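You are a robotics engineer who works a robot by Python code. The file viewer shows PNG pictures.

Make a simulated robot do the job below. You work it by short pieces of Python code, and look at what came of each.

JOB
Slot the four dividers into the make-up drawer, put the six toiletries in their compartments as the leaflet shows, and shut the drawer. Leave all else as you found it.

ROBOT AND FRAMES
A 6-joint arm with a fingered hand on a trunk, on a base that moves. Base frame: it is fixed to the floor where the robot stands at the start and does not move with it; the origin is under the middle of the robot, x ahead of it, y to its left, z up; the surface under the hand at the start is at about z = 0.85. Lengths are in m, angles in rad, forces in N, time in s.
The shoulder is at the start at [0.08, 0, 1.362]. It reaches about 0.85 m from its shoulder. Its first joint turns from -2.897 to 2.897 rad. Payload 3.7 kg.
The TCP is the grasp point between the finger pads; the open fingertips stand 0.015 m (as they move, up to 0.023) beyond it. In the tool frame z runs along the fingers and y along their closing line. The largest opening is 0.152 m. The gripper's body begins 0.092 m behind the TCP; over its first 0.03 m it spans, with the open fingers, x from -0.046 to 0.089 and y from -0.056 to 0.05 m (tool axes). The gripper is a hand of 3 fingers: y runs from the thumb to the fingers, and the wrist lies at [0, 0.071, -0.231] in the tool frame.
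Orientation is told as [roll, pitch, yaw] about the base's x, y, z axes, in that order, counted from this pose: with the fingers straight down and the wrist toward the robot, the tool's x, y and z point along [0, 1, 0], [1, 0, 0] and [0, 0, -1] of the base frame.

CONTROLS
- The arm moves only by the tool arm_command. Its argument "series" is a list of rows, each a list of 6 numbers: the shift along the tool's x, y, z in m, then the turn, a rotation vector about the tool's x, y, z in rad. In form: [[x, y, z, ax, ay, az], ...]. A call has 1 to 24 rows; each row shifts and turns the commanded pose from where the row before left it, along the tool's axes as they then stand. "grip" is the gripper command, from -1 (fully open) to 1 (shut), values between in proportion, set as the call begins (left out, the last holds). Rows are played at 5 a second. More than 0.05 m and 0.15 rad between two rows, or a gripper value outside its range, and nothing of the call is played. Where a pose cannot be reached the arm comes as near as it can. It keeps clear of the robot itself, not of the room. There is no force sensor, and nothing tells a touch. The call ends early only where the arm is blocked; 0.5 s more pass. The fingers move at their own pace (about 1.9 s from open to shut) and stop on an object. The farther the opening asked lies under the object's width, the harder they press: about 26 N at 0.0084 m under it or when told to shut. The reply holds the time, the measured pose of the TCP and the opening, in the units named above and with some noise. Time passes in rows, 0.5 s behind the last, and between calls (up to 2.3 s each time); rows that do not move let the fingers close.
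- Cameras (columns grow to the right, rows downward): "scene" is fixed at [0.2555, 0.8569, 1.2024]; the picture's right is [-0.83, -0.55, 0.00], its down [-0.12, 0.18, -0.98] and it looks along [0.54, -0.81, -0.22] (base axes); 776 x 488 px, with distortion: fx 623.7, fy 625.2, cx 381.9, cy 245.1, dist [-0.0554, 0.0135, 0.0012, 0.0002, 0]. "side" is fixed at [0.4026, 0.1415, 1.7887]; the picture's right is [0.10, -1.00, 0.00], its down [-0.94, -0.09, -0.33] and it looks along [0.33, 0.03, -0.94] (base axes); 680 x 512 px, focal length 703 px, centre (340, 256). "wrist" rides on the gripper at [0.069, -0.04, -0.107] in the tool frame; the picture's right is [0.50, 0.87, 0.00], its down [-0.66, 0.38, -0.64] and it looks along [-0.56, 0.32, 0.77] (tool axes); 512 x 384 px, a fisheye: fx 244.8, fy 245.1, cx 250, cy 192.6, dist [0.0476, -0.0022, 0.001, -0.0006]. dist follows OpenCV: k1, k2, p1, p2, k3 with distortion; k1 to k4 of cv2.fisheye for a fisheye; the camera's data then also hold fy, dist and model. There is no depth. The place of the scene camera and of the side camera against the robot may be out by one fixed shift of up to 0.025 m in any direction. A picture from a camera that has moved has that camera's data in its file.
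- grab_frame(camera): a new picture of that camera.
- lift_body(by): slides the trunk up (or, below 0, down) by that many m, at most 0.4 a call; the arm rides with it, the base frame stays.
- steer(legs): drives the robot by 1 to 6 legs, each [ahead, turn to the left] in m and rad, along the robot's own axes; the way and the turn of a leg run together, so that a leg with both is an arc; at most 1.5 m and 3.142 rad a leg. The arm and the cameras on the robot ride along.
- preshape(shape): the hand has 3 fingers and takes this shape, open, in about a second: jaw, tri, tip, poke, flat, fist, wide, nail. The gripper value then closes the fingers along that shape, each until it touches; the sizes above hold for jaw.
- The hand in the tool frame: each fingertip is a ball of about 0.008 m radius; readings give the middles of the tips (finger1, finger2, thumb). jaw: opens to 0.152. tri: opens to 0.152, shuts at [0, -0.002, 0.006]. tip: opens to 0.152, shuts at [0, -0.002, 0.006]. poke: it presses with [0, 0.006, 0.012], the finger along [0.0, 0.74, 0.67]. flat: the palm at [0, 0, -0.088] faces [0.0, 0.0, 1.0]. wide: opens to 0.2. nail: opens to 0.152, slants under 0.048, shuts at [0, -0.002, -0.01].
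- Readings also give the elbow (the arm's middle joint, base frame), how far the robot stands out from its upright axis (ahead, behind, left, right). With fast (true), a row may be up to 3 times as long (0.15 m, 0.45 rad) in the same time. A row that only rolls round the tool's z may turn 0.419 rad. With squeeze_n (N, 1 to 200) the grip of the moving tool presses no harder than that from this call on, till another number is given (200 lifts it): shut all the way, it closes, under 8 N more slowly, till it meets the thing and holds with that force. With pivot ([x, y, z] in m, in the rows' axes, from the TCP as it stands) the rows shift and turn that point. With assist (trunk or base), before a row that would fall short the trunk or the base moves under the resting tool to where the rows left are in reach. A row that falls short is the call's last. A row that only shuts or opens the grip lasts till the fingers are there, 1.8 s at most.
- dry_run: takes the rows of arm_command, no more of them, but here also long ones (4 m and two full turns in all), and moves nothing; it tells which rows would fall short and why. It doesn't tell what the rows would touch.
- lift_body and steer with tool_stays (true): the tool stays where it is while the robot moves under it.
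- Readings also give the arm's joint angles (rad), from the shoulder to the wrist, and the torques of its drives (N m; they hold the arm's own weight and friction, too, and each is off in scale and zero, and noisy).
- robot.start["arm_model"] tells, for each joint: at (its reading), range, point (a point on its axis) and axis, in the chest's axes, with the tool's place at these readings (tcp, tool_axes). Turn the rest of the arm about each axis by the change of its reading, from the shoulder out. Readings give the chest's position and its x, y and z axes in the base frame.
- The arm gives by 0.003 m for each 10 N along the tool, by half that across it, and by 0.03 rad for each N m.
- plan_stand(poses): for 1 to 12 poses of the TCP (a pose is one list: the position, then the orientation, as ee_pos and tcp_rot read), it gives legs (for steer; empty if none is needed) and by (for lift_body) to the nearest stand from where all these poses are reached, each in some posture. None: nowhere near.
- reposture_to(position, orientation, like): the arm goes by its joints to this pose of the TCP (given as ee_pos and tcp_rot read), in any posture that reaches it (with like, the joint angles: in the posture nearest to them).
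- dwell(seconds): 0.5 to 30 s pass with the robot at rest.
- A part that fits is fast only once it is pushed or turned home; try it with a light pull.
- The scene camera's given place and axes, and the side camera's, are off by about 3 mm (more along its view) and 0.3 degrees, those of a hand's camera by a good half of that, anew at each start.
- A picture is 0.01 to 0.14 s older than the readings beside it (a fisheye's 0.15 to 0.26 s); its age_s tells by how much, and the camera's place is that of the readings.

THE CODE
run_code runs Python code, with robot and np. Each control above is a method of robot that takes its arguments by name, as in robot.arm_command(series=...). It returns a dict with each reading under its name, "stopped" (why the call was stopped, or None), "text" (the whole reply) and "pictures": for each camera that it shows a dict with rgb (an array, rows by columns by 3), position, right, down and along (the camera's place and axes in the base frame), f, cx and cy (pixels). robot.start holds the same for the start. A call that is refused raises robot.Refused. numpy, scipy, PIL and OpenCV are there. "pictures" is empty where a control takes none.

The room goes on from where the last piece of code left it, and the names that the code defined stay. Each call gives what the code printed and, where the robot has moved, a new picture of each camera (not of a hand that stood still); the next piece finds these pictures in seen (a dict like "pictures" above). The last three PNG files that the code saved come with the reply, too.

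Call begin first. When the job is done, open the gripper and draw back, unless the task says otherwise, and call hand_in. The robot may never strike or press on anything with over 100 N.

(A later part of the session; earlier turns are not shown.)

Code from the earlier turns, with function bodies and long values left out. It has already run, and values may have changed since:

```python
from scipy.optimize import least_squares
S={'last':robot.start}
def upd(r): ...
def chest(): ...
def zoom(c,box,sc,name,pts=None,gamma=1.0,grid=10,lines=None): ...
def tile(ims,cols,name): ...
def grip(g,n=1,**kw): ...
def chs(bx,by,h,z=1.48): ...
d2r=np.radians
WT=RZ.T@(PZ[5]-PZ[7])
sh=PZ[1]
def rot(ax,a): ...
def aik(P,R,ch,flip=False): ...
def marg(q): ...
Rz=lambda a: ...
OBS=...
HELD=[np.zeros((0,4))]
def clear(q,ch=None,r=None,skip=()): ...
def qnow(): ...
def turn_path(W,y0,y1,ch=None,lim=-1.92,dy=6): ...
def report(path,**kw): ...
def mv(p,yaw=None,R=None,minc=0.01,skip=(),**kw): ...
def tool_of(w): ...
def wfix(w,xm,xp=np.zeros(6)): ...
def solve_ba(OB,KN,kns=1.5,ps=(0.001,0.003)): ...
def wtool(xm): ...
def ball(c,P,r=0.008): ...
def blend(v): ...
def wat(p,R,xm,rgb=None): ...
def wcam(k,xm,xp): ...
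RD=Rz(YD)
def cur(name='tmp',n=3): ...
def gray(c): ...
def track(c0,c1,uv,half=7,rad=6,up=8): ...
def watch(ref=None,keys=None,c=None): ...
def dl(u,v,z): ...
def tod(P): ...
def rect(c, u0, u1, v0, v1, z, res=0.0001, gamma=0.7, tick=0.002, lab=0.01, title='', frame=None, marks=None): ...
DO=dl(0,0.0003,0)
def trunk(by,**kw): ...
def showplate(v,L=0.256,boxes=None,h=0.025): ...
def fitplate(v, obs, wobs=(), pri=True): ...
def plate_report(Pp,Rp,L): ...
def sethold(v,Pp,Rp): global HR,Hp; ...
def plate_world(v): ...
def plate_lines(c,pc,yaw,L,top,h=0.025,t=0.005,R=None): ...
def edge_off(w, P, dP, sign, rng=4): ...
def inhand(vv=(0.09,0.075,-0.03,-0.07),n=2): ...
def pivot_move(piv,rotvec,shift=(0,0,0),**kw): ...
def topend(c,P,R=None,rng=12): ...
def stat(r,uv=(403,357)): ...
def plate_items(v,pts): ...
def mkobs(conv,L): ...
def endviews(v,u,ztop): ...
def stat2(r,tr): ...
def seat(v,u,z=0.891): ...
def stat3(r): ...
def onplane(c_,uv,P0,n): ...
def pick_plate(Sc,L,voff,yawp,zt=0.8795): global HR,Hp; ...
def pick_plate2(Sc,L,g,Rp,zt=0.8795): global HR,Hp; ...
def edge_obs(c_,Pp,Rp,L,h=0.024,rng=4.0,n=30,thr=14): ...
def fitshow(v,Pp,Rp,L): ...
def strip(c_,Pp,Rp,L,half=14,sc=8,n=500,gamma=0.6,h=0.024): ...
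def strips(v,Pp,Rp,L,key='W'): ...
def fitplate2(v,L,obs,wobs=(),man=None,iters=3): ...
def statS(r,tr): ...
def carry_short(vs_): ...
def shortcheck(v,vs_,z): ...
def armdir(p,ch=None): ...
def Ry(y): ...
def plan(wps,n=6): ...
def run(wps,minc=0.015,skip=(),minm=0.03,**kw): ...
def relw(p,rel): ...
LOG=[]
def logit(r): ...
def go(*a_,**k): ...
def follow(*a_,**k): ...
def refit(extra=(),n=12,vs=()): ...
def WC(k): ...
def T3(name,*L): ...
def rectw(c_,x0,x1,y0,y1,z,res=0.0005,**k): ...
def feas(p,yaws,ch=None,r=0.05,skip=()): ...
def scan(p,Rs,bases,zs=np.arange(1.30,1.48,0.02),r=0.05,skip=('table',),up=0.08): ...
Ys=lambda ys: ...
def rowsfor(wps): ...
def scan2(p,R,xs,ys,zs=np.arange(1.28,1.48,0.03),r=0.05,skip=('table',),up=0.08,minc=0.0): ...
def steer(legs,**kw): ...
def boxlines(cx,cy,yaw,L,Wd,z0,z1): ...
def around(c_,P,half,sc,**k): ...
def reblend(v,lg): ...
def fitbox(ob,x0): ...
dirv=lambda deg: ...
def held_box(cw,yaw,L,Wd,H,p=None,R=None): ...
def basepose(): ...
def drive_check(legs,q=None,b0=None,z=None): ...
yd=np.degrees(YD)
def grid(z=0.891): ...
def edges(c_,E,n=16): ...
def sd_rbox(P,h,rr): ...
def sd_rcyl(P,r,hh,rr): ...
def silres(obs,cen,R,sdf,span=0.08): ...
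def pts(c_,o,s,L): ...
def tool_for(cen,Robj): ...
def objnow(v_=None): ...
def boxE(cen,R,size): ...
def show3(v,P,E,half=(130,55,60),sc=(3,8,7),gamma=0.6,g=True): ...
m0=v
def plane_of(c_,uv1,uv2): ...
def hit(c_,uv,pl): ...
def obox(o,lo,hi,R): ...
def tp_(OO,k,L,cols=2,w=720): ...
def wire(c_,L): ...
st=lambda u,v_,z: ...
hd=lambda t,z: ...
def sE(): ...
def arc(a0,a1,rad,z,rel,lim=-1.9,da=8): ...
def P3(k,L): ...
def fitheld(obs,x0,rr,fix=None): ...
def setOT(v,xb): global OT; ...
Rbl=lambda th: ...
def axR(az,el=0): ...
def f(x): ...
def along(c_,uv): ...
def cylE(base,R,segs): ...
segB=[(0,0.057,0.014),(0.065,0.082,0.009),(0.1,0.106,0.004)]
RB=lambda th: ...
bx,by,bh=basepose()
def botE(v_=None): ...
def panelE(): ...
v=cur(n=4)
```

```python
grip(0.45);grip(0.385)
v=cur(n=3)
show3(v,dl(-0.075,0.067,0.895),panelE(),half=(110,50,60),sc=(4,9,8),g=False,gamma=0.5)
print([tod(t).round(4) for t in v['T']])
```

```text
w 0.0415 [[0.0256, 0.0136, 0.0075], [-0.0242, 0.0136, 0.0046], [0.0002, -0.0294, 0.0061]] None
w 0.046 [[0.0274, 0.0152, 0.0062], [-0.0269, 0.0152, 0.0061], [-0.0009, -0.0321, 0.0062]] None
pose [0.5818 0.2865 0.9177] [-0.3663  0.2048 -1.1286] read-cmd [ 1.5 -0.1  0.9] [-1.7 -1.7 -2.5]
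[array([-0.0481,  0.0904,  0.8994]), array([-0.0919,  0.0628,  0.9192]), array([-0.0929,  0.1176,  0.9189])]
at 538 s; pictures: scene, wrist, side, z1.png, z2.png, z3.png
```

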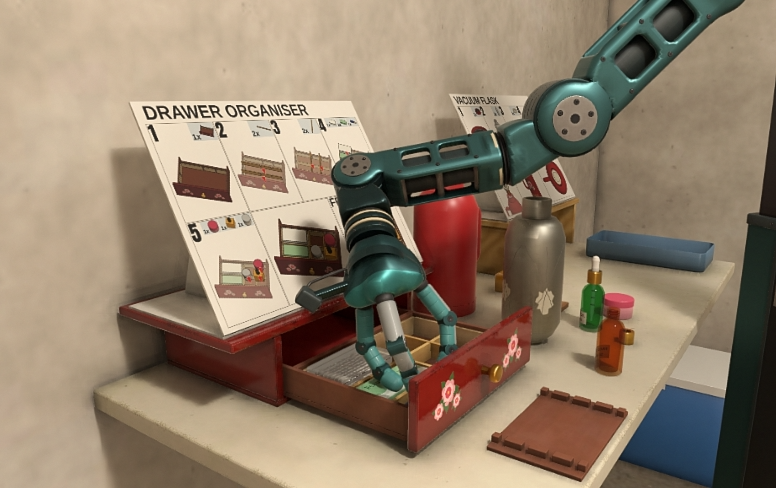

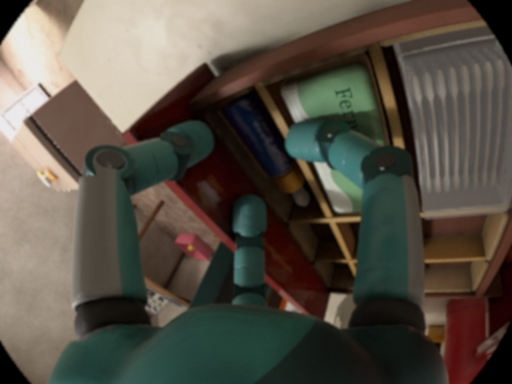

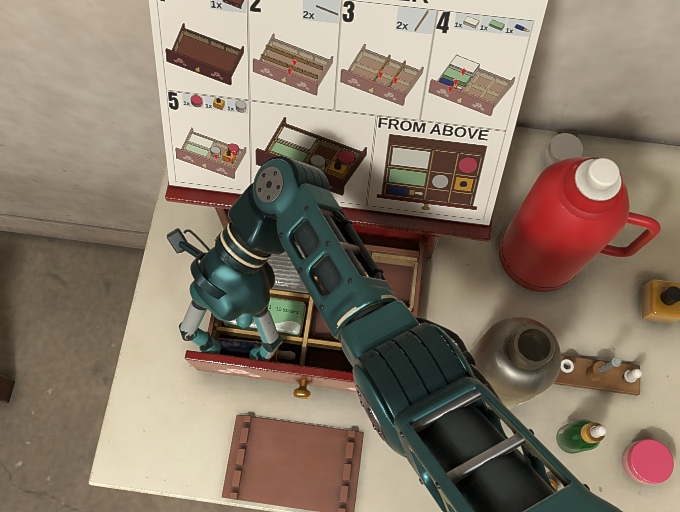

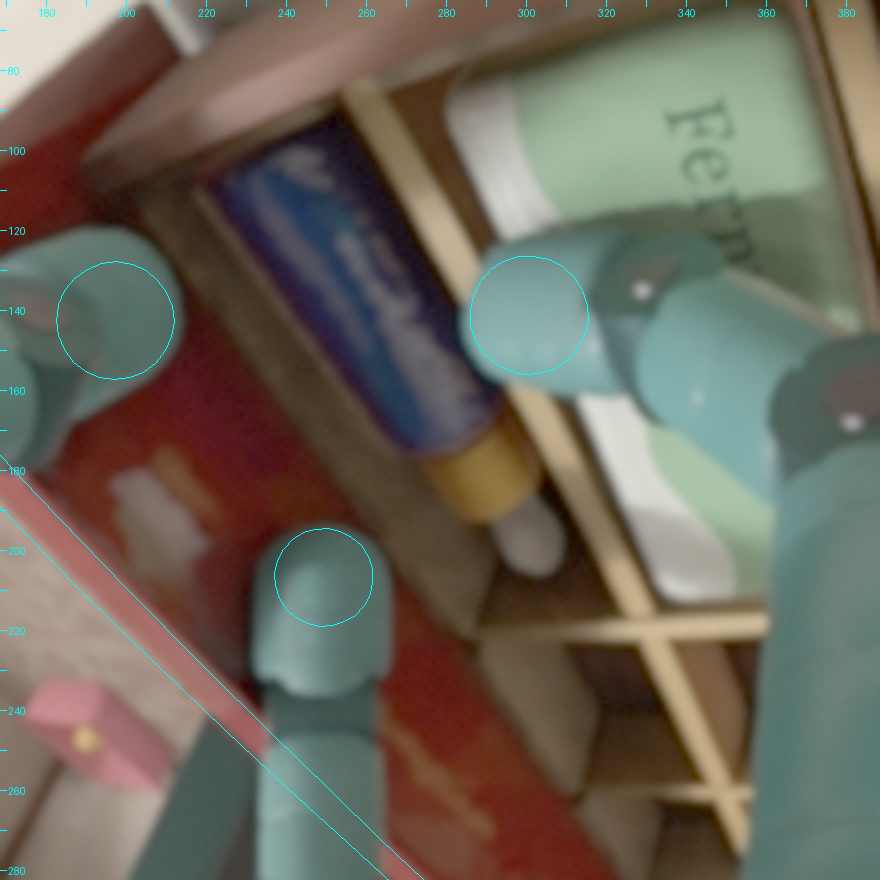

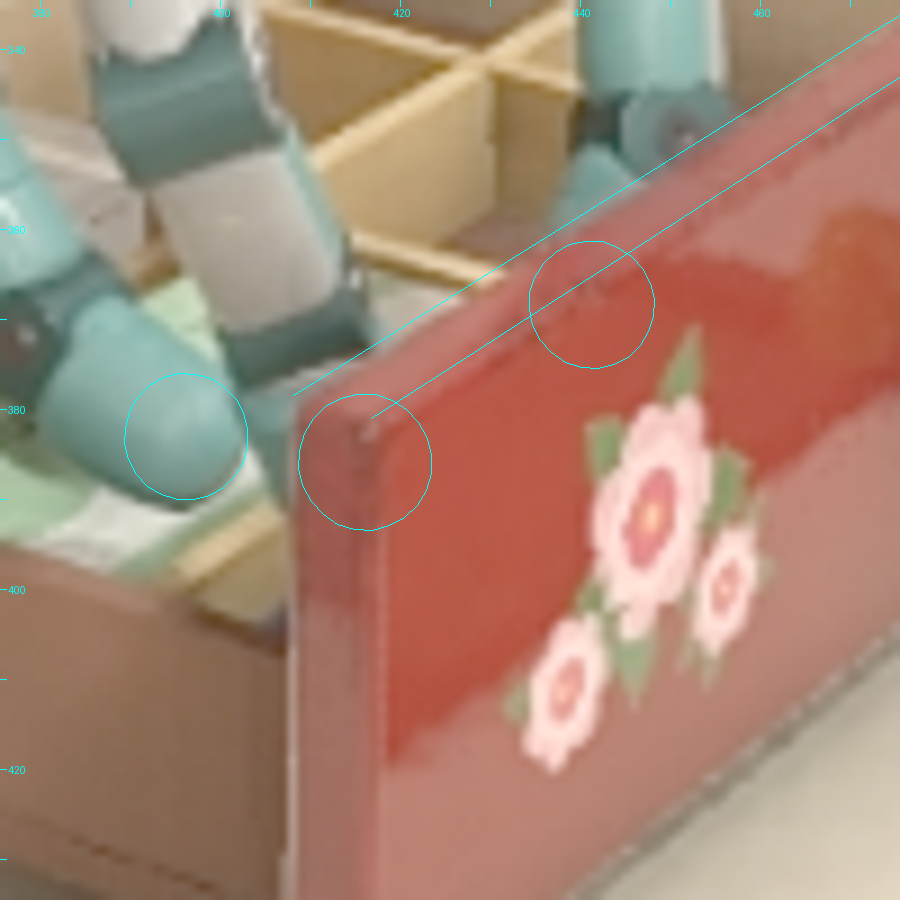

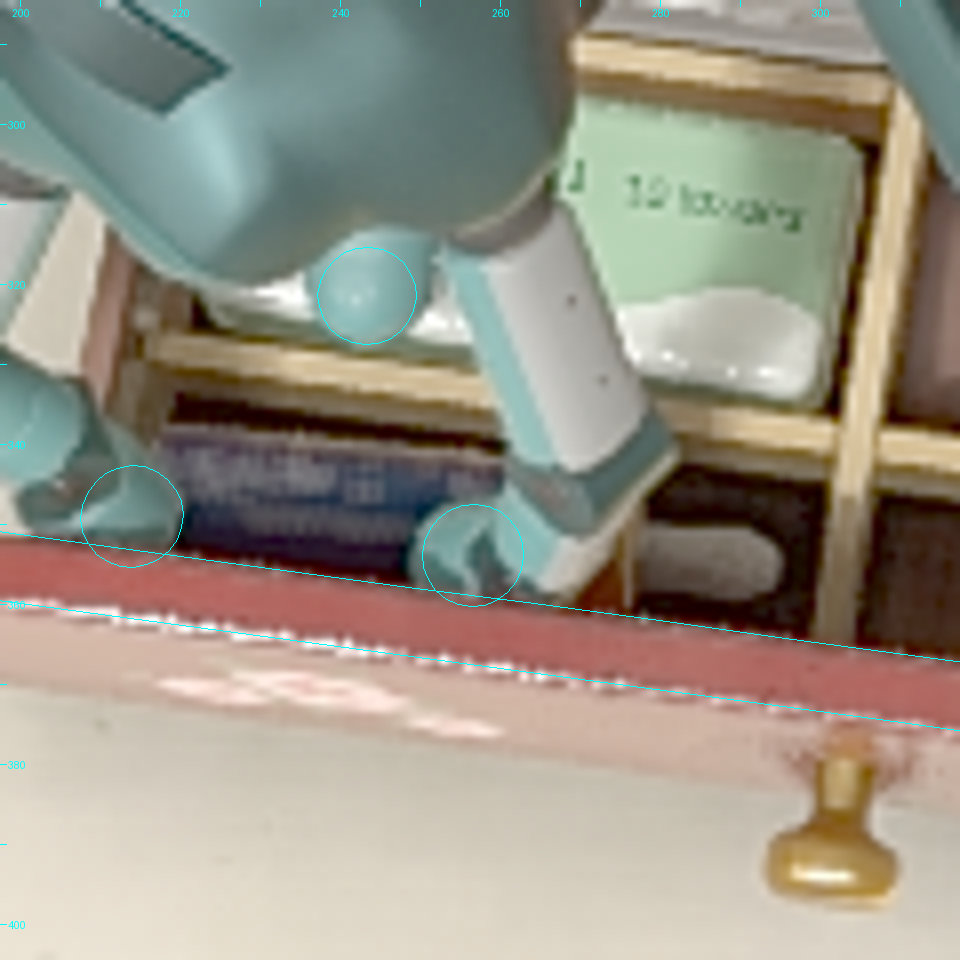

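```python
HELD[0]=[]
zt=S['cR'][:,2]
run([(S['cp']-0.04*zt,S['cR']),(S['cp']-0.06*zt+[0,0,0.04],rot([0,1,0],d2r(-12))@S['cR'])],minc=-0.005,skip=('table',),step=0.012)
r=trunk(0.018)
bp=[tuple(basepose())]
print('pink');scan([0.483,-0.247,0.883],Ys(range(50,130,10)),bp,r=0.045,zs=[1.44,1.47],skip=('table','pink'))
print('BR');scan(dl(0.036,-0.0945,0.91),Ys([132.6]),bp,r=0.038,zs=[1.44,1.47],skip=('table',))
print('perf');scan([0.699,-0.278,0.903],Ys(range(50,160,15)),bp,r=0.03,zs=[1.41,1.44,1.47],skip=('table','perf'))
print('MR');scan(dl(-0.0293,-0.0945,0.92),Ys(range(110,210,15)),bp,r=0.025,zs=[1.44,1.47],skip=('table',))
```

```text
margin 0.17 jump 0.11 [(0.003, 'front', 'fing'), (0.05, 'knob', 'fing'), (0.069, 'cab', 'cam'), (0.072, 'leaf', 'wr')]
t 540.7 pos [0.6043, 0.284, 1.0131] rot [-0.173, 0.114, -1.101] w 0.0463 stop None q [0.284, 0.534, 0.0, 1.374, 0.864, -1.831, 2.026]
t 541.7 pos [0.6062, 0.2847, 1.0304] rot [-0.176, 0.112, -1.103] w 0.0463 stop None q [0.286, 0.536, 0.0, 1.368, 0.864, -1.831, 2.026]
chest dz 0.017699999999999827
read-cmd [ 0.4829 -0.4107  0.3639]
pink
(np.float64(0.2516), np.float64(-0.1035), np.float64(0.885)) 50 z 1.47 - 1.47 best (1.47, np.float64(0.07), (0.014, 'board', 'fing'))
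(np.float64(0.2516), np.float64(-0.1035), np.float64(0.885)) 60 z 1.44 - 1.47 best (1.47, np.float64(0.18), (0.01, 'board', 'fing'))
(np.float64(0.2516), np.float64(-0.1035), np.float64(0.885)) 70 z 1.44 - 1.47 best (1.47, np.float64(0.29), (0.011, 'board', 'fing'))
(np.float64(0.2516), np.float64(-0.1035), np.float64(0.885)) 80 z 1.44 - 1.47 best (1.47, np.float64(0.4), (0.014, 'board', 'fing'))
(np.float64(0.2516), np.float64(-0.1035), np.float64(0.885)) 90 z 1.44 - 1.47 best (1.47, np.float64(0.42), (0.019, 'board', 'fing'))
(np.float64(0.2516), np.float64(-0.1035), np.float64(0.885)) 100 z 1.44 - 1.47 best (1.47, np.float64(0.4), (0.025, 'green', 'palm'))
(np.float64(0.2516), np.float64(-0.1035), np.float64(0.885)) 110 z 1.44 - 1.47 best (1.47, np.float64(0.34), (0.021, 'green', 'fing'))
(np.float64(0.2516), np.float64(-0.1035), np.float64(0.885)) 120 z 1.44 - 1.47 best (1.47, np.float64(0.12), (0.013, 'green', 'fing'))
BR
(np.float64(0.2516), np.float64(-0.1035), np.float64(0.885)) 132.6 z 1.44 - 1.47 best (1.47, np.float64(0.27), (0.008, 'cab', 'fing'))
perf
(np.float64(0.2516), np.float64(-0.1035), np.float64(0.885)) 50 z 1.47 - 1.47 best (1.47, np.float64(0.1), (0.009, 'thandle', 'wr'))
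(np.float64(0.2516), np.float64(-0.1035), np.float64(0.885)) 65 z 1.41 - 1.47 best (1.47, np.float64(0.23), (0.007, 'thandle', 'wr'))
(np.float64(0.2516), np.float64(-0.1035), np.float64(0.885)) 80 z 1.41 - 1.47 best (1.47, np.float64(0.34), (0.007, 'thandle', 'wr'))
(np.float64(0.2516), np.float64(-0.1035), np.float64(0.885)) 95 z 1.41 - 1.47 best (1.44, np.float64(0.41), (0.01, 'thandle', 'wr'))
(np.float64(0.2516), np.float64(-0.1035), np.float64(0.885)) 110 z 1.41 - 1.47 best (1.44, np.float64(0.49), (0.012, 'thandle', 'fing'))
(np.float64(0.2516), np.float64(-0.1035), np.float64(0.885)) 125 z 1.41 - 1.47 best (1.47, np.float64(0.34), (0.008, 'thandle', 'fing'))
(np.float64(0.2516), np.float64(-0.1035), np.float64(0.885)) 140 z 1.44 - 1.47 best (1.47, np.float64(0.05), (0.008, 'thandle', 'fing'))
MR
(np.float64(0.2516), np.float64(-0.1035), np.float64(0.885)) 125 z 1.47 - 1.47 best (1.47, np.float64(0.06), (-0.007, 'flask', 'cam'))
(np.float64(0.2516), np.float64(-0.1035), np.float64(0.885)) 140 z 1.44 - 1.47 best (1.47, np.float64(0.21), (-0.008, 'flask', 'cam'))
(np.float64(0.2516), np.float64(-0.1035), np.float64(0.885)) 155 z 1.44 - 1.47 best (1.47, np.float64(0.35), (0.004, 'flask', 'cam'))
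(np.float64(0.2516), np.float64(-0.1035), np.float64(0.885)) 170 z 1.44 - 1.47 best (1.47, np.float64(0.47), (0.025, 'flask', 'cam'))
(np.float64(0.2516), np.float64(-0.1035), np.float64(0.885)) 185 z 1.44 - 1.47 best (1.47, np.float64(0.22), (0.032, 'front', 'fing'))
at 542 s; pictures: scene, wrist, side
```

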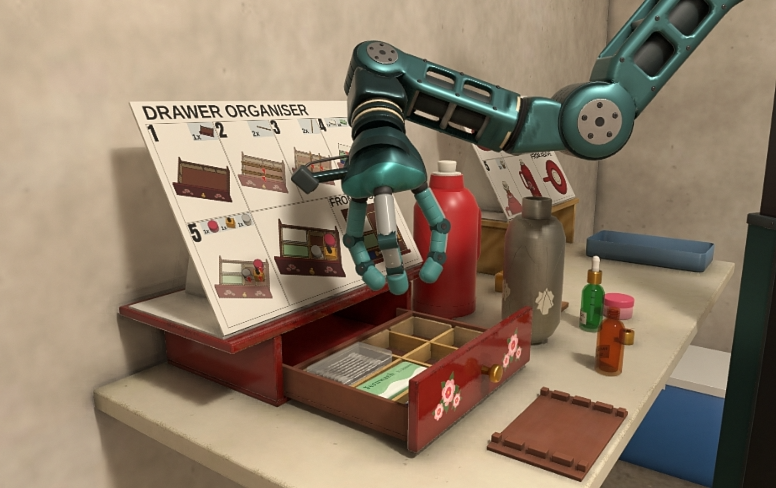

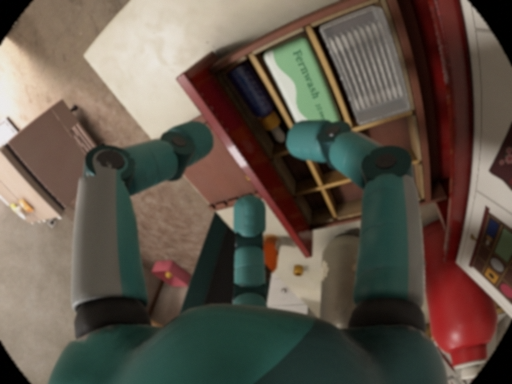

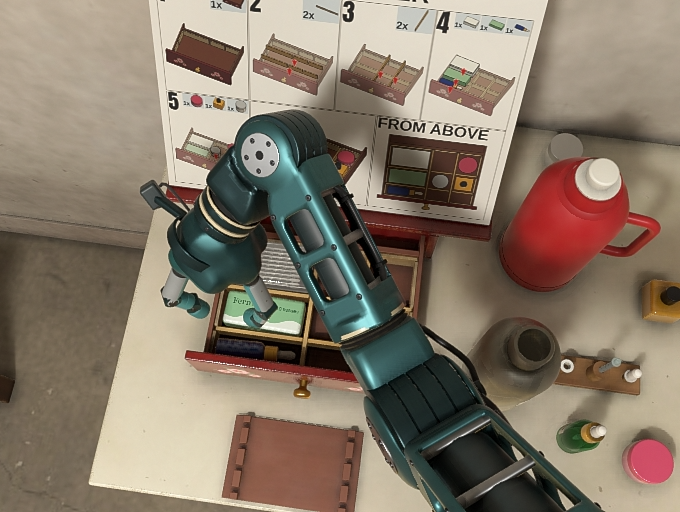

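```python
shp=chest()[0]+chest()[1]@sh
p=shp+0.50*dirv(72);p[2]=1.07;y0=72-130
Wp=p+Ry(y0)@WT
tp=turn_path(Wp,y0,y0+262)
m,pc=report(tp);assert m>0.05 and pc[0][0]>0.05
run([(p,y0)]);follow(tp)
print(S['cp'],armdir(S['cp']))
for rad,z in ((0.38,1.19),(0.36,1.18)):
    A=arc(60,-55,rad,z,135);print(rad,z,A[0][3]);report(A)
```

```text
margin 0.09 jump 0.15 [(0.112, 'front', 'fing'), (0.179, 'cab', 'fing'), (0.182, 'flask', 'fore'), (0.183, 'knob', 'fing')]
margin 0.20 jump 0.09 [(0.084, 'front', 'fing'), (0.1, 'flask', 'fore'), (0.137, 'knob', 'fing'), (0.14, 'cab', 'fing')]
t 543.4 pos [0.4564, 0.4305, 1.0703] rot [-0.003, 0.002, -1.016] w 0.0465 stop None q [-0.251, 0.565, 0.0, 1.525, 0.571, -1.644, 2.33]
t 556.8 pos [0.5595, 0.398, 1.0701] rot [0.001, 0.004, -2.728] w 0.0465 stop None q [-0.253, 0.564, 0.0, 1.529, -0.443, -1.532, -2.531]
[0.5591 0.3992 1.07  ] 59.94309538813013
0.38 1.19 21.0
margin 0.07 jump 0.13 [(0.047, 'flask', 'fore'), (0.071, 'thermos', 'fing'), (0.122, 'green', 'fore'), (0.134, 'amber', 'fore')]
0.36 1.18 20.0
margin 0.02 jump 0.13 [(0.057, 'flask', 'fore'), (0.072, 'thermos', 'fing'), (0.124, 'green', 'fore'), (0.127, 'amber', 'fore')]
at 557 s; pictures: scene, wrist, side
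```

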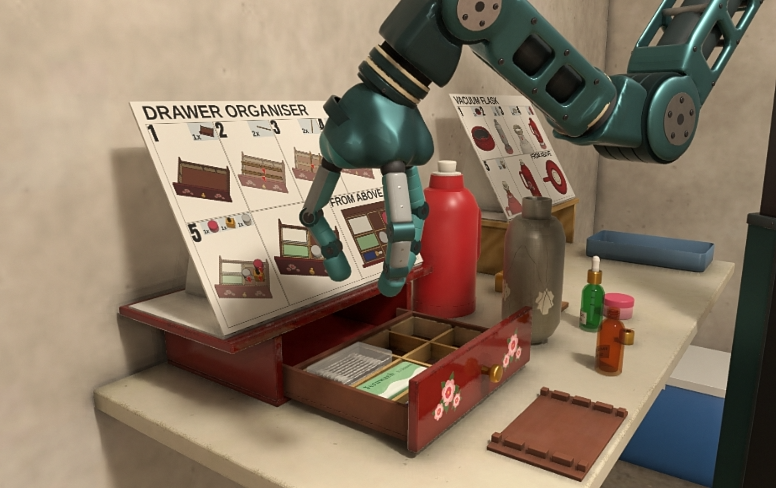

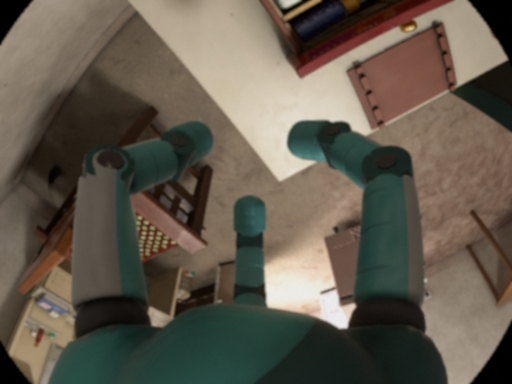

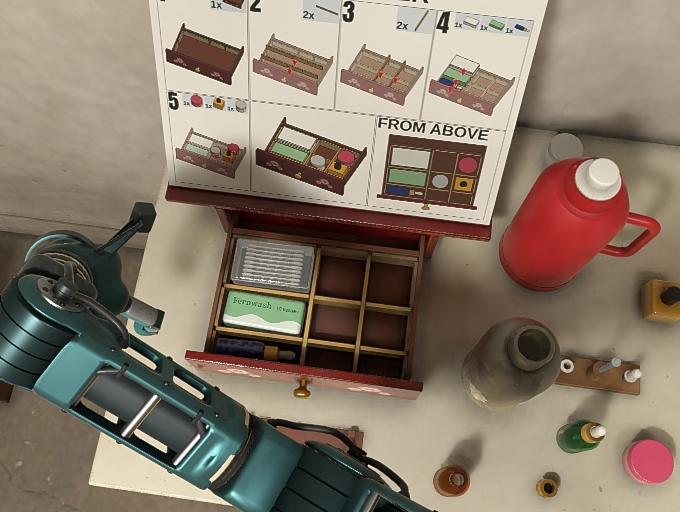

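```python
A=arc(55,-45,0.375,1.185,135)
run([(x[0],x[1]) for x in A],minc=0.04)
LOG.clear()
grip(0.0)
run([([0.52,-0.29,1.08],92),([0.483,-0.27,1.0],98)],minc=0.03)
p1=cur(n=5)
run([([0.483,-0.249,0.93],100)],minc=0.015,step=0.02)
p2=cur(n=5)
refit();reblend(p1,LOG[-2]);reblend(p2,LOG[-1])
P_=[0.483,-0.247,0.868];OO=[];ims=[]
for c_,h_,s2_ in ((p1['W'],45,8),(p2['W'],60,6),(m0['SD'],36,10),(m0['SC'],24,15)):
    im,o=around(c_,P_,h_,s2_,gamma=0.7);ims.append(im);OO.append((c_,o,s2_))
tile(ims,2,'z1.png')
```

```text
margin 0.07 jump 0.18 [(0.049, 'flask', 'fore'), (0.066, 'thermos', 'fing'), (0.122, 'green', 'fore'), (0.131, 'thandle', 'fing')]
t 564.0 pos [0.5649, -0.3116, 1.1854] rot [-0.253, 0.244, 1.54] w 0.0465 stop None q [1.487, 0.281, 0.0, 2.505, -0.649, -1.897, -2.583]
w 0.0749 [[0.0398, 0.0225, 0.0059], [-0.0396, 0.0238, 0.0055], [-0.0001, -0.0457, 0.0058]] None
margin 0.09 jump 0.06 [(0.065, 'green', 'fing'), (0.069, 'board', 'fing'), (0.08, 'flask', 'fore'), (0.103, 'pink', 'fing')]
t 566.5 pos [0.481, -0.2705, 1.0007] rot [-0.002, 0.004, 1.708] w 0.0751 stop None q [1.635, -0.143, 0.0, 2.25, -0.421, -1.531, -2.564]
pose [ 0.4816 -0.2701  1.0003] [-0.0005 -0.0001  1.7086] read-cmd [-1.7 -0.5  0.8] [ 1.1 -0.9 -3.4]
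margin 0.35 jump 0.04 [(0.033, 'board', 'fing'), (0.033, 'green', 'fing'), (0.036, 'pink', 'fing'), (0.065, 'table', 'fing')]
t 568.2 pos [0.4798, -0.2508, 0.9318] rot [0.004, -0.001, 1.743] w 0.0751 stop None q [1.573, -0.243, 0.0, 2.061, -0.454, -1.286, -2.423]
pose [ 0.4815 -0.2496  0.9304] [ 0.0018 -0.0007  1.7438] read-cmd [-3.2 -1.9  1.8] [ 0.3  4.1 -2.3]
frame corr [-2.6 -1.2  1.2 -1.9  1.3 -2.3] n 2 rms 0.67
at 569 s; pictures: scene, wrist, side, z1.png
```

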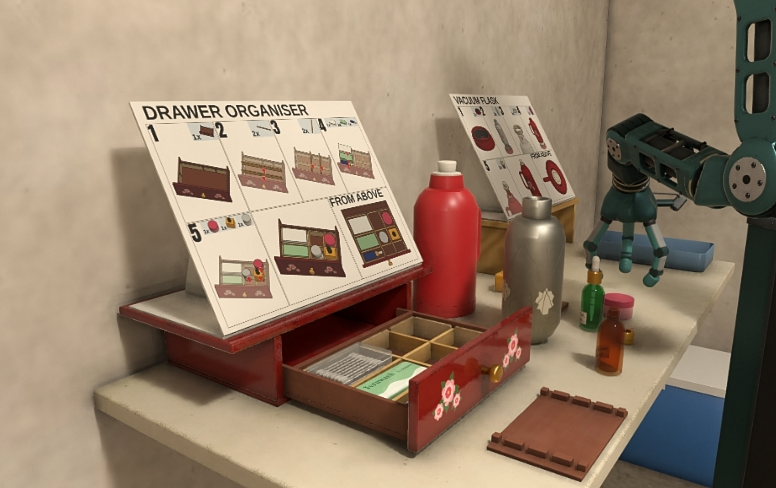

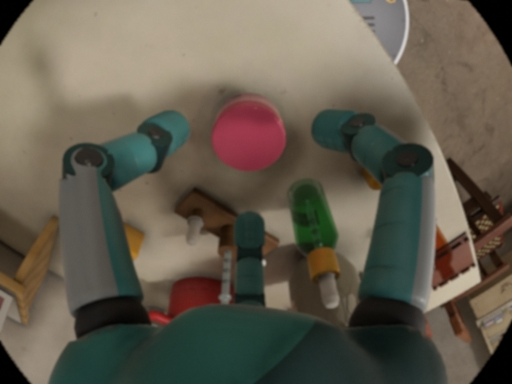

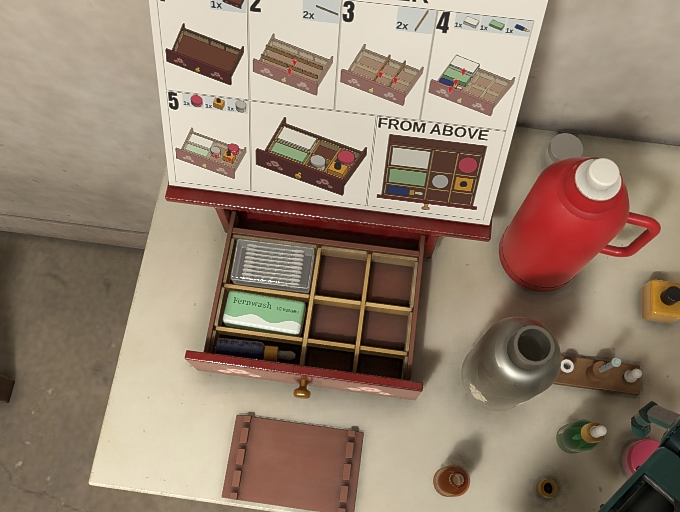

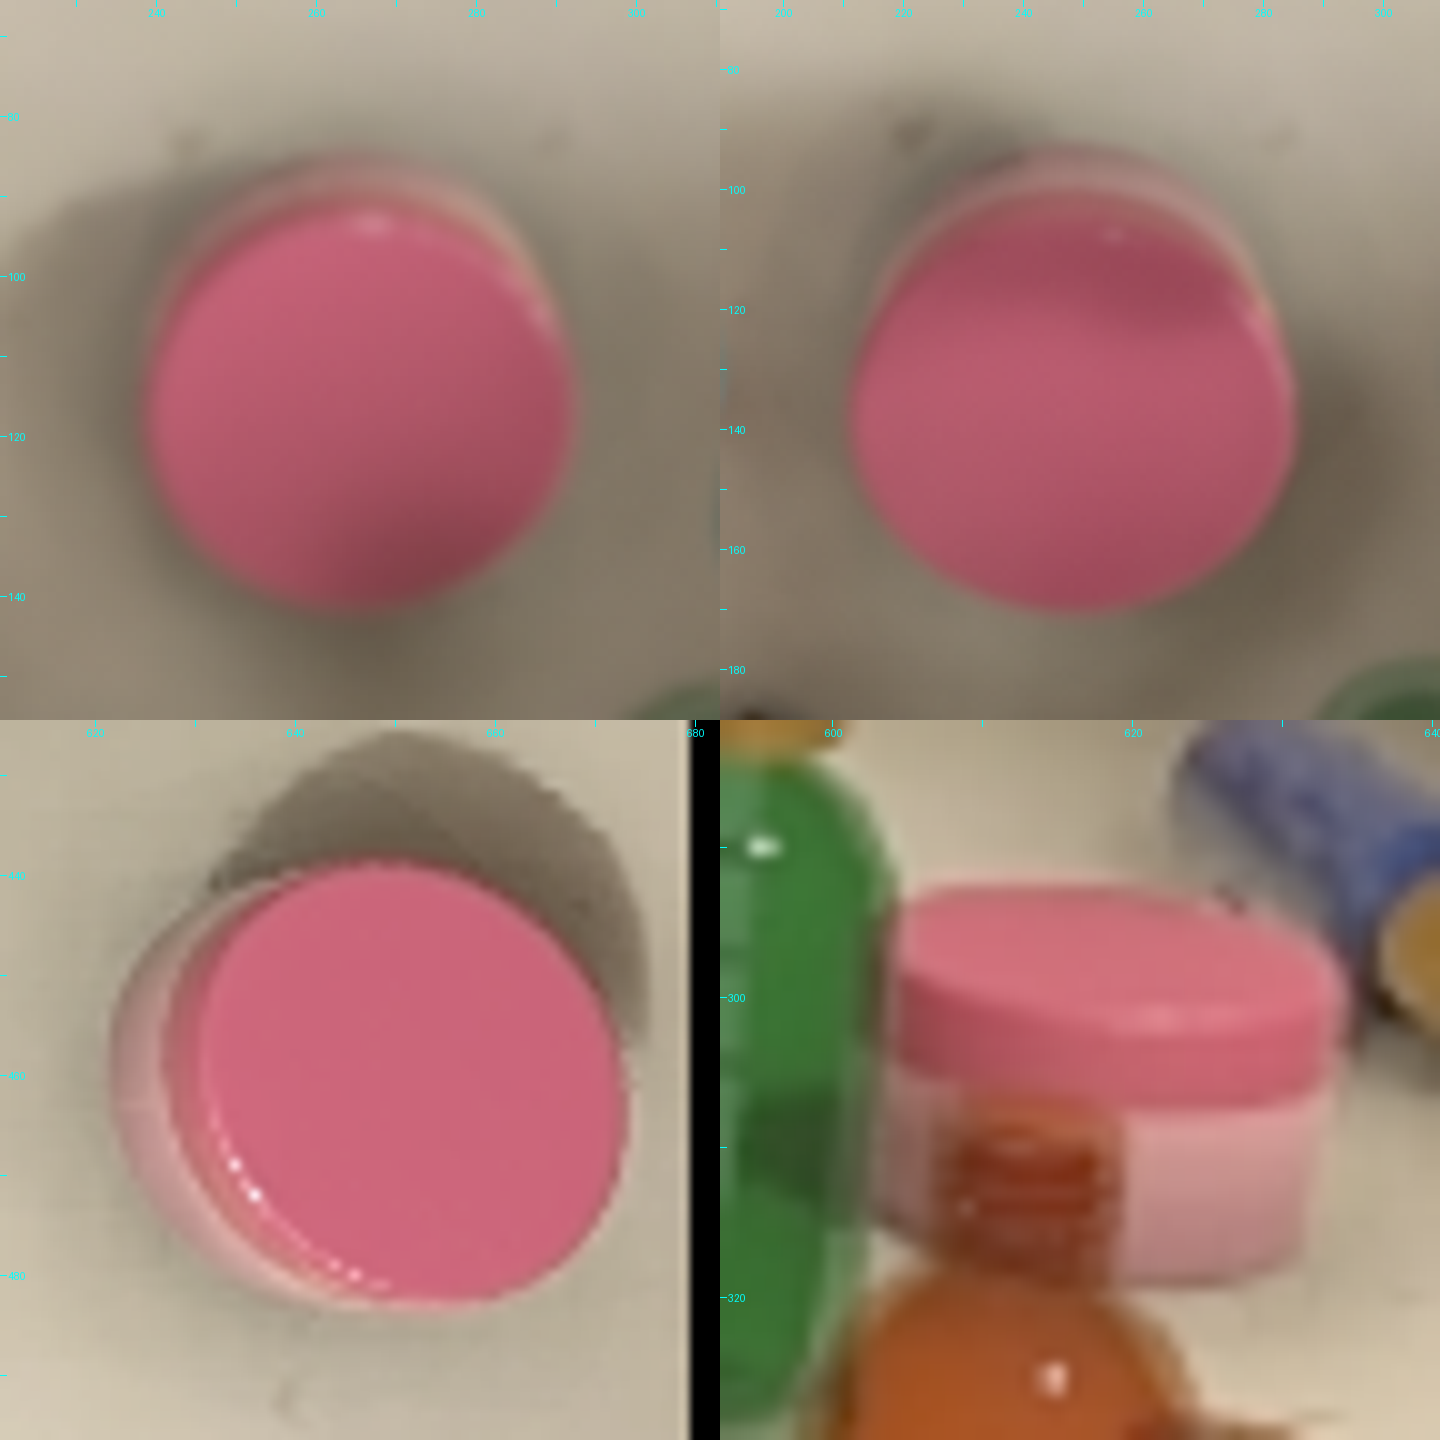

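```python
obs=tp_(OO,0,[(142,420),(165,510),(230,582),(350,615),(470,583),(550,500),(577,405),(365,152),(165,275),(540,280)])\
+tp_(OO,1,[(848,420),(880,515),(960,588),(1075,615),(1190,585),(1270,505),(1298,415),(1075,143),(880,285),(1265,280)])\
+tp_(OO,2,[(385,857),(500,893),(590,985),(628,1100),(590,1235),(450,1310),(300,1297),(160,1210),(110,1070),(160,930)])
obs_s=tp_(OO,3,[(1060,880),(1200,893),(1300,935),(1347,1010),(1340,1080),(1315,1200),(1200,1288)])
def fitcyl(obs,x0,rr=0.0015):
    def f(x): return silres(obs,np.array([x[0],x[1],0.85+x[3]/2]),np.eye(3),lambda P:sd_rcyl(P,x[2],x[3]/2,rr))/0.0005
    s_=least_squares(f,x0,x_scale=0.001,loss='soft_l1');print(s_.x.round(4),(s_.fun*0.5).round(1));return s_.x
PJ=fitcyl(obs,[0.483,-0.247,0.027,0.032]);fitcyl(obs+obs_s,PJ);fitcyl(obs[:20],PJ)
```

```text
[ 0.4843 -0.2476  0.0267  0.0365] [ 0.4  0.6  1.   0.5  0.1 -0.3  0.  -1.5 -0.5  0.1  0.5  0.2  0.2  0.1 -0.1 -0.5  0.  -1.5  0.4 -0.1 -1.  -1.8 -1.9 -1.4  0.   2.2  0.5  0.7 -0.2
 -0.7]
[ 0.4841 -0.2477  0.0268  0.0364] [ 0.3  0.6  1.1  0.7  0.2 -0.3 -0.1 -1.8 -0.6 -0.1  0.4  0.2  0.3  0.2 -0.  -0.5 -0.1 -1.8  0.2 -0.3 -0.9 -1.8 -2.  -1.6 -0.3  1.9  0.3  0.5 -0.1
 -0.5 -0.4  0.4 -0.3  1.7  1.6  0.1 -1.8]
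[ 0.4861 -0.2462  0.0274  0.032 ] [-0.3 -0.1  0.3 -0.1 -0.2 -0.4  0.2 -0.1 -0.6  0.4  0.3  0.1  0.2  0.1 -0.  -0.3  0.2 -0.   0.2 -0. ]
at 569 s; pictures: none, as the robot has not moved
```

```python
PP=np.array([0.4857,-0.2465,0.8825])
grip(0.08)
run([(PP+[0,0,0.025],100),(PP,100)],minc=0.012,skip=('table','pink'),step=0.008)
grip(0.22);grip(0.37,n=2)
v0=cur(n=3);print(v0['T'])
run([(PP+[0,0,0.02],100)],minc=0.012,skip=('table','pink'),step=0.007)
upd(robot.dwell(seconds=2))
v=cur(n=3);print(v['r']['fingertips'],v['r']['gripper_width'])
segP=[(0,0.021,0.026),(0.021,0.032,0.027)]
E=cylE(np.r_[PP[:2],0.85],np.eye(3),segP);E1=cylE(np.r_[PP[:2],0.87],np.eye(3),segP)
tile([zoom(vv['W'],(150,60,360,270),3.4,None,gamma=0.7,lines=edges(vv['W'],E_,2)+[ball(vv['W'],t) for t in vv['T']]) for vv,E_ in((v0,E),(v,E1))],2,'z1.png')
around(v['SC'],PP+[0,0,0.01],35,12,gamma=0.7,lines=edges(v['SC'],E1,2)+[ball(v['SC'],t) for t in v['T']])[0].save('z2.png')
```

```text
w 0.0665 [[0.0346, 0.0203, 0.0054], [-0.0351, 0.0195, 0.0048], [-0.0002, -0.0411, 0.0059]] None
margin 0.51 jump 0.02 [(0.024, 'board', 'fing'), (0.024, 'green', 'palm'), (0.063, 'flask', 'wr'), (0.143, 'perf', 'fing')]
t 571.3 pos [0.4861, -0.2465, 0.8824] rot [0.004, -0.001, 1.743] w 0.0696 stop None q [1.541, -0.239, 0.0, 1.873, -0.503, -1.136, -2.302]
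w 0.0582 [[0.0314, 0.0181, 0.0068], [-0.0321, 0.018, 0.0056], [0.0002, -0.0367, 0.0057]] None
w 0.0514 [[0.028, 0.0167, 0.0051], [-0.0269, 0.0157, 0.0049], [-0.0006, -0.0323, 0.0049]] None
pose [ 0.4855 -0.246   0.8819] [ 0.0018 -0.0008  1.7443] read-cmd [ 0.4  0.  -0.2] [ 0.3  4.1 -2.3]
[[ 0.455  -0.2352  0.8759]
 [ 0.5092 -0.2258  0.8756]
 [ 0.4917 -0.2777  0.8769]]
margin 0.61 jump 0.01 [(0.025, 'green', 'palm'), (0.027, 'board', 'fing'), (0.064, 'flask', 'wr'), (0.146, 'perf', 'fing')]
t 574.9 pos [0.4858, -0.247, 0.9024] rot [0.004, -0.001, 1.743] w 0.0509 stop None q [1.541, -0.241, 0.0, 1.951, -0.487, -1.203, -2.34]
pose [ 0.4858 -0.2465  0.9024] [ 0.0019 -0.0008  1.7438] read-cmd [ 0.2 -0.7 -0.3] [ 0.3  4.1 -2.3]
[[0.0276, 0.0164, 0.0064], [-0.0269, 0.0156, 0.0056], [-0.0006, -0.0323, 0.0049]] 0.0506
at 577 s; pictures: scene, wrist, side, z1.png, z2.png
```

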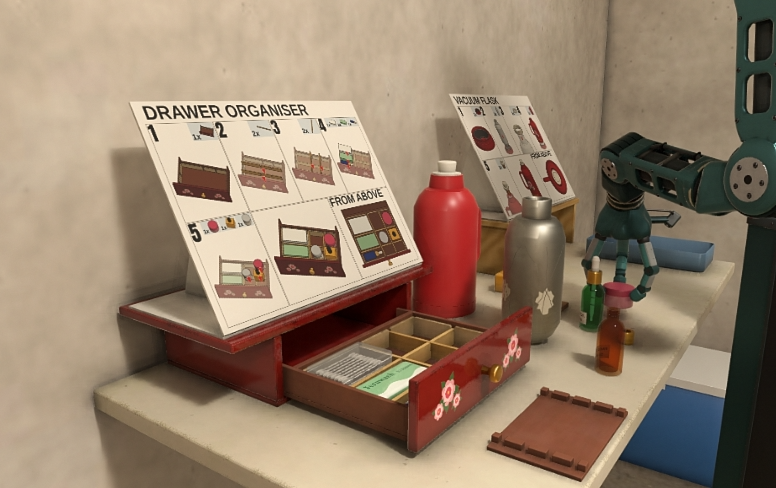

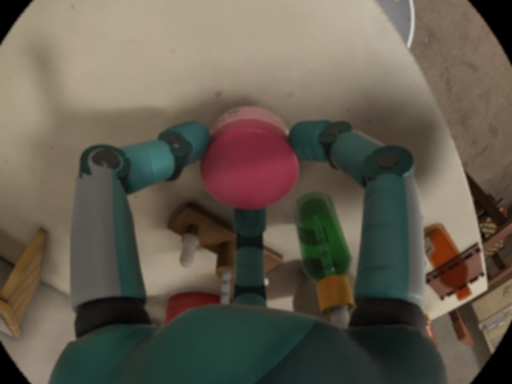

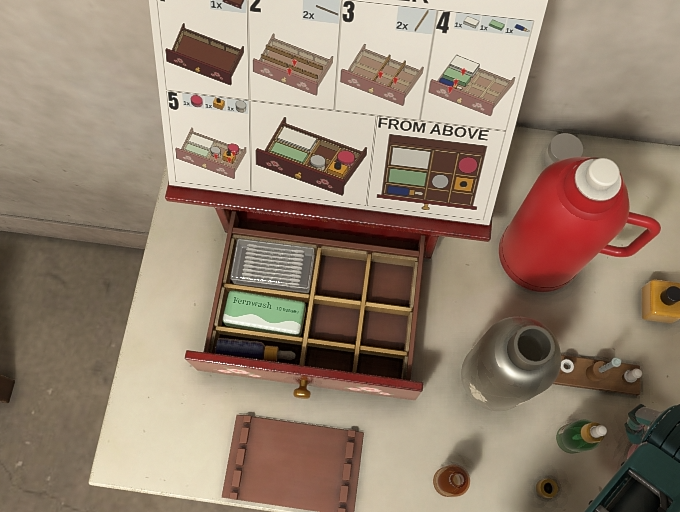

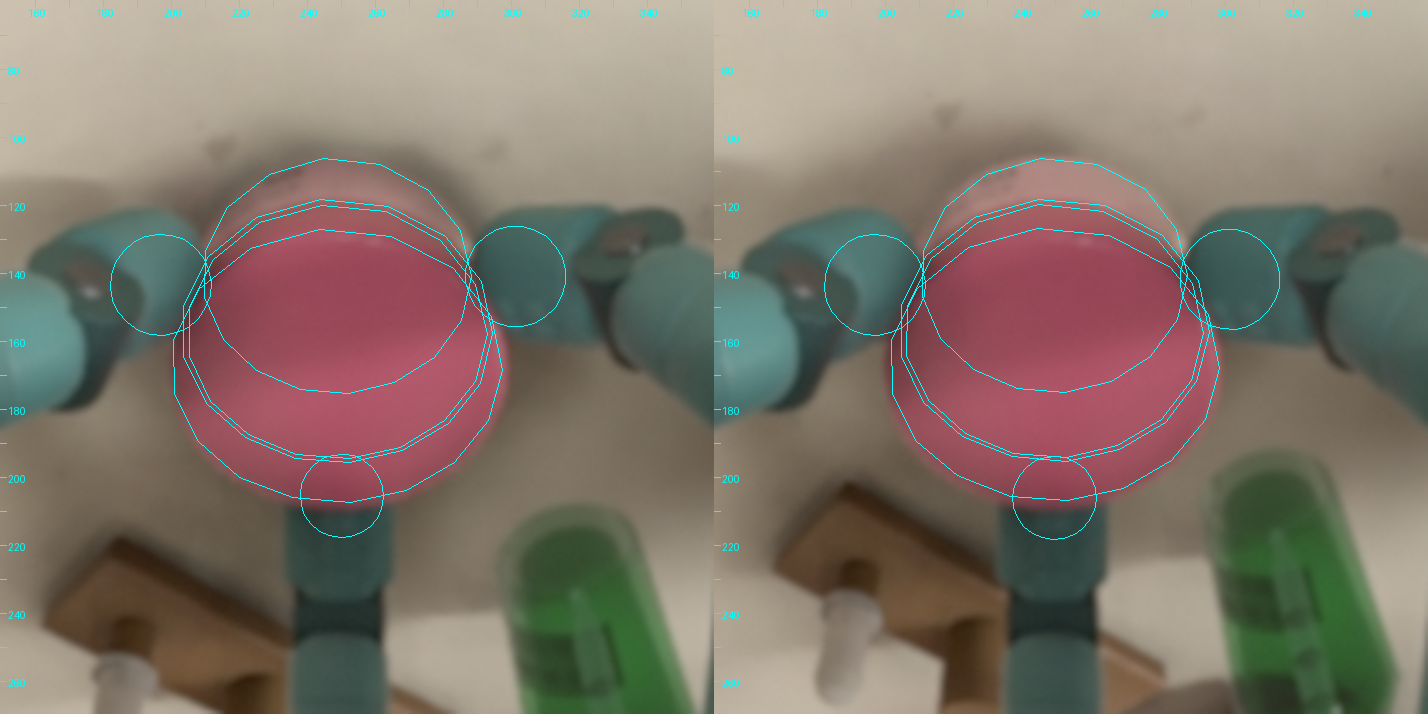

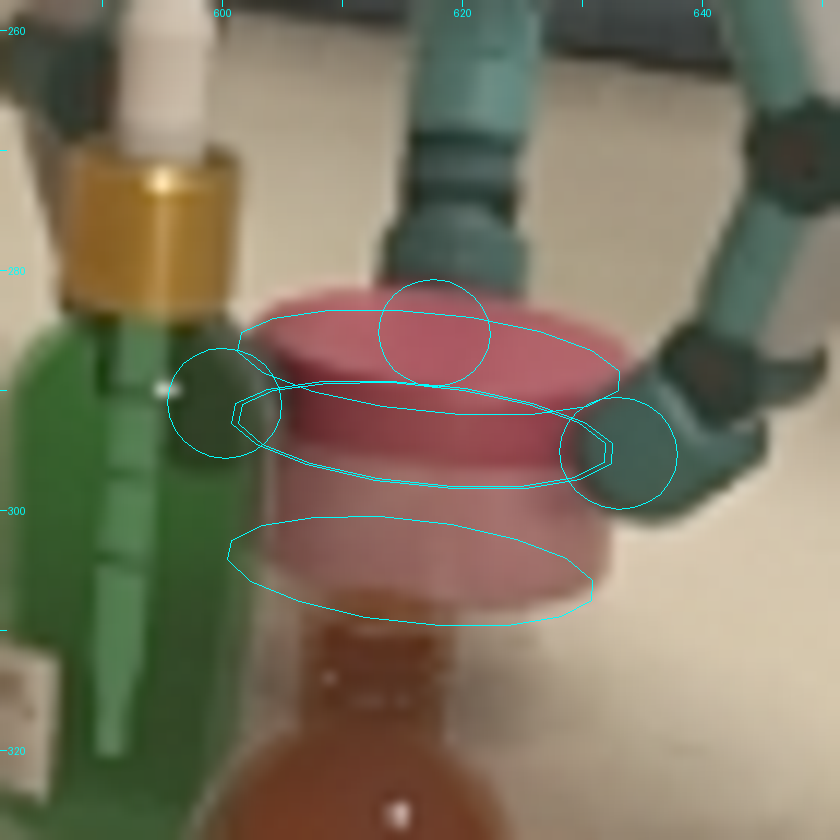

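```python
pb,Rb=v0['b'];OT=(Rb.T@(np.r_[PP[:2],0.866]-pb),Rb.T@Rz(d2r(100)));print(OT[0])
HELD[0]=[list(OT[0]+[0.017*np.cos(an),0.017*np.sin(an),0.007])+[0.011] for an in np.linspace(0,2*np.pi,7)[:-1]]
OBS.pop('pink')
A=arc(-45,22,0.375,1.185,135)
RJ=Rz(d2r(yd+135))
run([([0.483,-0.252,0.94],100),([0.483,-0.27,1.0],98),([0.52,-0.29,1.08],92)]+[(x[0],x[1]) for x in A],minc=0.02,skip=('table',),step=0.03,astep=0.09)
wps=[(dl(0.02,-0.085,1.10),rot(np.cross(dirv(22),[0,0,1.]),d2r(12))@Ry(145)),tool_for(dl(0.03,-0.09,1.0),Rz(d2r(yd+138))),tool_for(dl(0.034,-0.0945,0.96),RJ)]
report(plan(wps));report(plan(wps+[tool_for(dl(0.036,-0.0945,0.893),RJ)]),skip=('table',))
```

```text
[-0.0001 -0.0006  0.0159]
margin 0.07 jump 0.06 [(0.031, 'board', 'fing'), (0.034, 'green', 'fing'), (0.047, 'flask', 'fore'), (0.047, 'thermos', 'held')]
t 584.8 pos [0.6504, 0.0953, 1.1837] rot [-0.252, 0.245, 2.708] w 0.051 stop None q [0.311, 0.279, 0.0, 2.496, -0.653, -1.892, -2.576]
margin 0.12 jump 0.07 [(0.028, 'flask', 'cam'), (0.031, 'cab', 'fing'), (0.037, 'leaf', 'fing'), (0.079, 'thermos', 'cam')]
margin 0.12 jump 0.07 [(0.01, 'cab', 'fing'), (0.016, 'leaf', 'fing'), (0.026, 'flask', 'cam'), (0.071, 'front', 'fing')]
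at 585 s; pictures: scene, wrist, side
```

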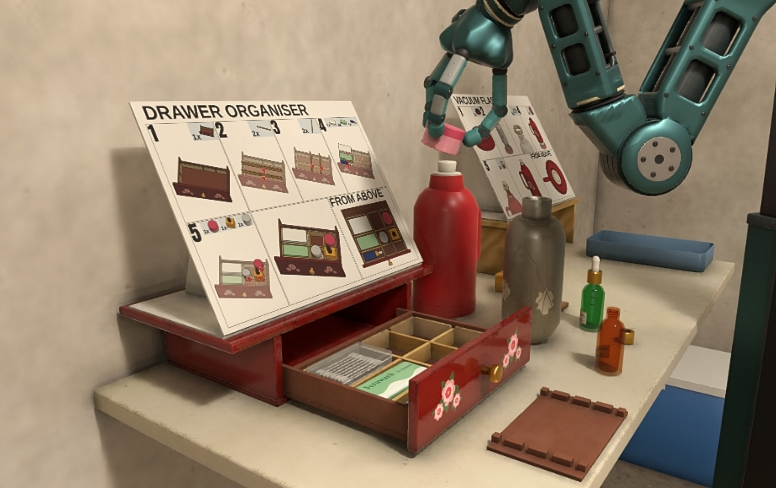

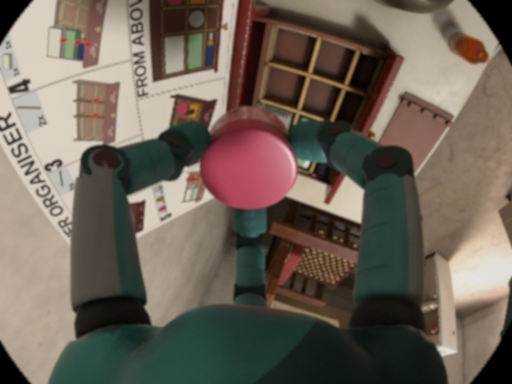

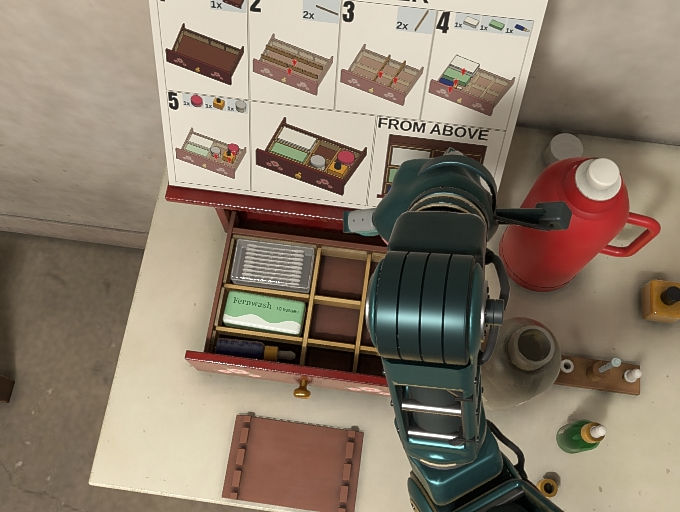

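```python
LOG.clear()
run(wps,minc=0.02,step=0.025,astep=0.09)
run([tool_for(dl(0.035,-0.0945,0.925),RJ)],minc=0.008,step=0.01)
refit()
v=cur(n=5)
def jarE(v_=None):
    cen,R=objnow(v_);return cylE(cen-0.016*R[:,2],R,segP)
OO=[];P_=objnow(v)[0]
for k,(key,h_,s2_) in enumerate((('W',100,4.5),('SC',45,10),('SD',50,9))):
    im,o=around(v[key],P_,h_,s2_,gamma=0.7,lines=edges(v[key],grid())+edges(v[key],jarE(v),2));im.save('z%d.png'%(k+1));OO.append((v[key],o,s2_))
print([tod(t).round(4) for t in v['T']],tod(objnow(v)[0]))
```

```text
margin 0.12 jump 0.07 [(0.028, 'flask', 'cam'), (0.031, 'cab', 'fing'), (0.037, 'leaf', 'fing'), (0.079, 'thermos', 'cam')]
t 587.4 pos [0.6826, 0.0977, 0.976] rot [-0.001, -0.002, 2.317] w 0.0509 stop None q [0.358, 0.269, 0.0, 1.644, -0.682, -1.696, -1.953]
margin 0.33 jump 0.02 [(0.017, 'cab', 'fing'), (0.024, 'leaf', 'fing'), (0.026, 'flask', 'cam'), (0.057, 'table', 'held')]
t 588.7 pos [0.6827, 0.0985, 0.9409] rot [-0.003, -0.002, 2.318] w 0.0509 stop None q [0.36, 0.258, 0.0, 1.527, -0.675, -1.595, -1.874]
frame corr [-0.4  0.4  0.1  3.5 -1.9  4.1] n 2 rms 0.29
pose [0.683  0.0979 0.9409] [-0.0026 -0.0017  2.3175] read-cmd [-0.6  0.3  0.1] [ 0.6 -0.8  0.5]
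[array([ 0.0025, -0.1016,  0.9357]), array([ 0.041 , -0.0641,  0.9357]), array([ 0.0574, -0.1171,  0.9348])] [ 0.0344 -0.0943  0.9251]
at 589 s; pictures: scene, wrist, side, z1.png, z2.png, z3.png
```

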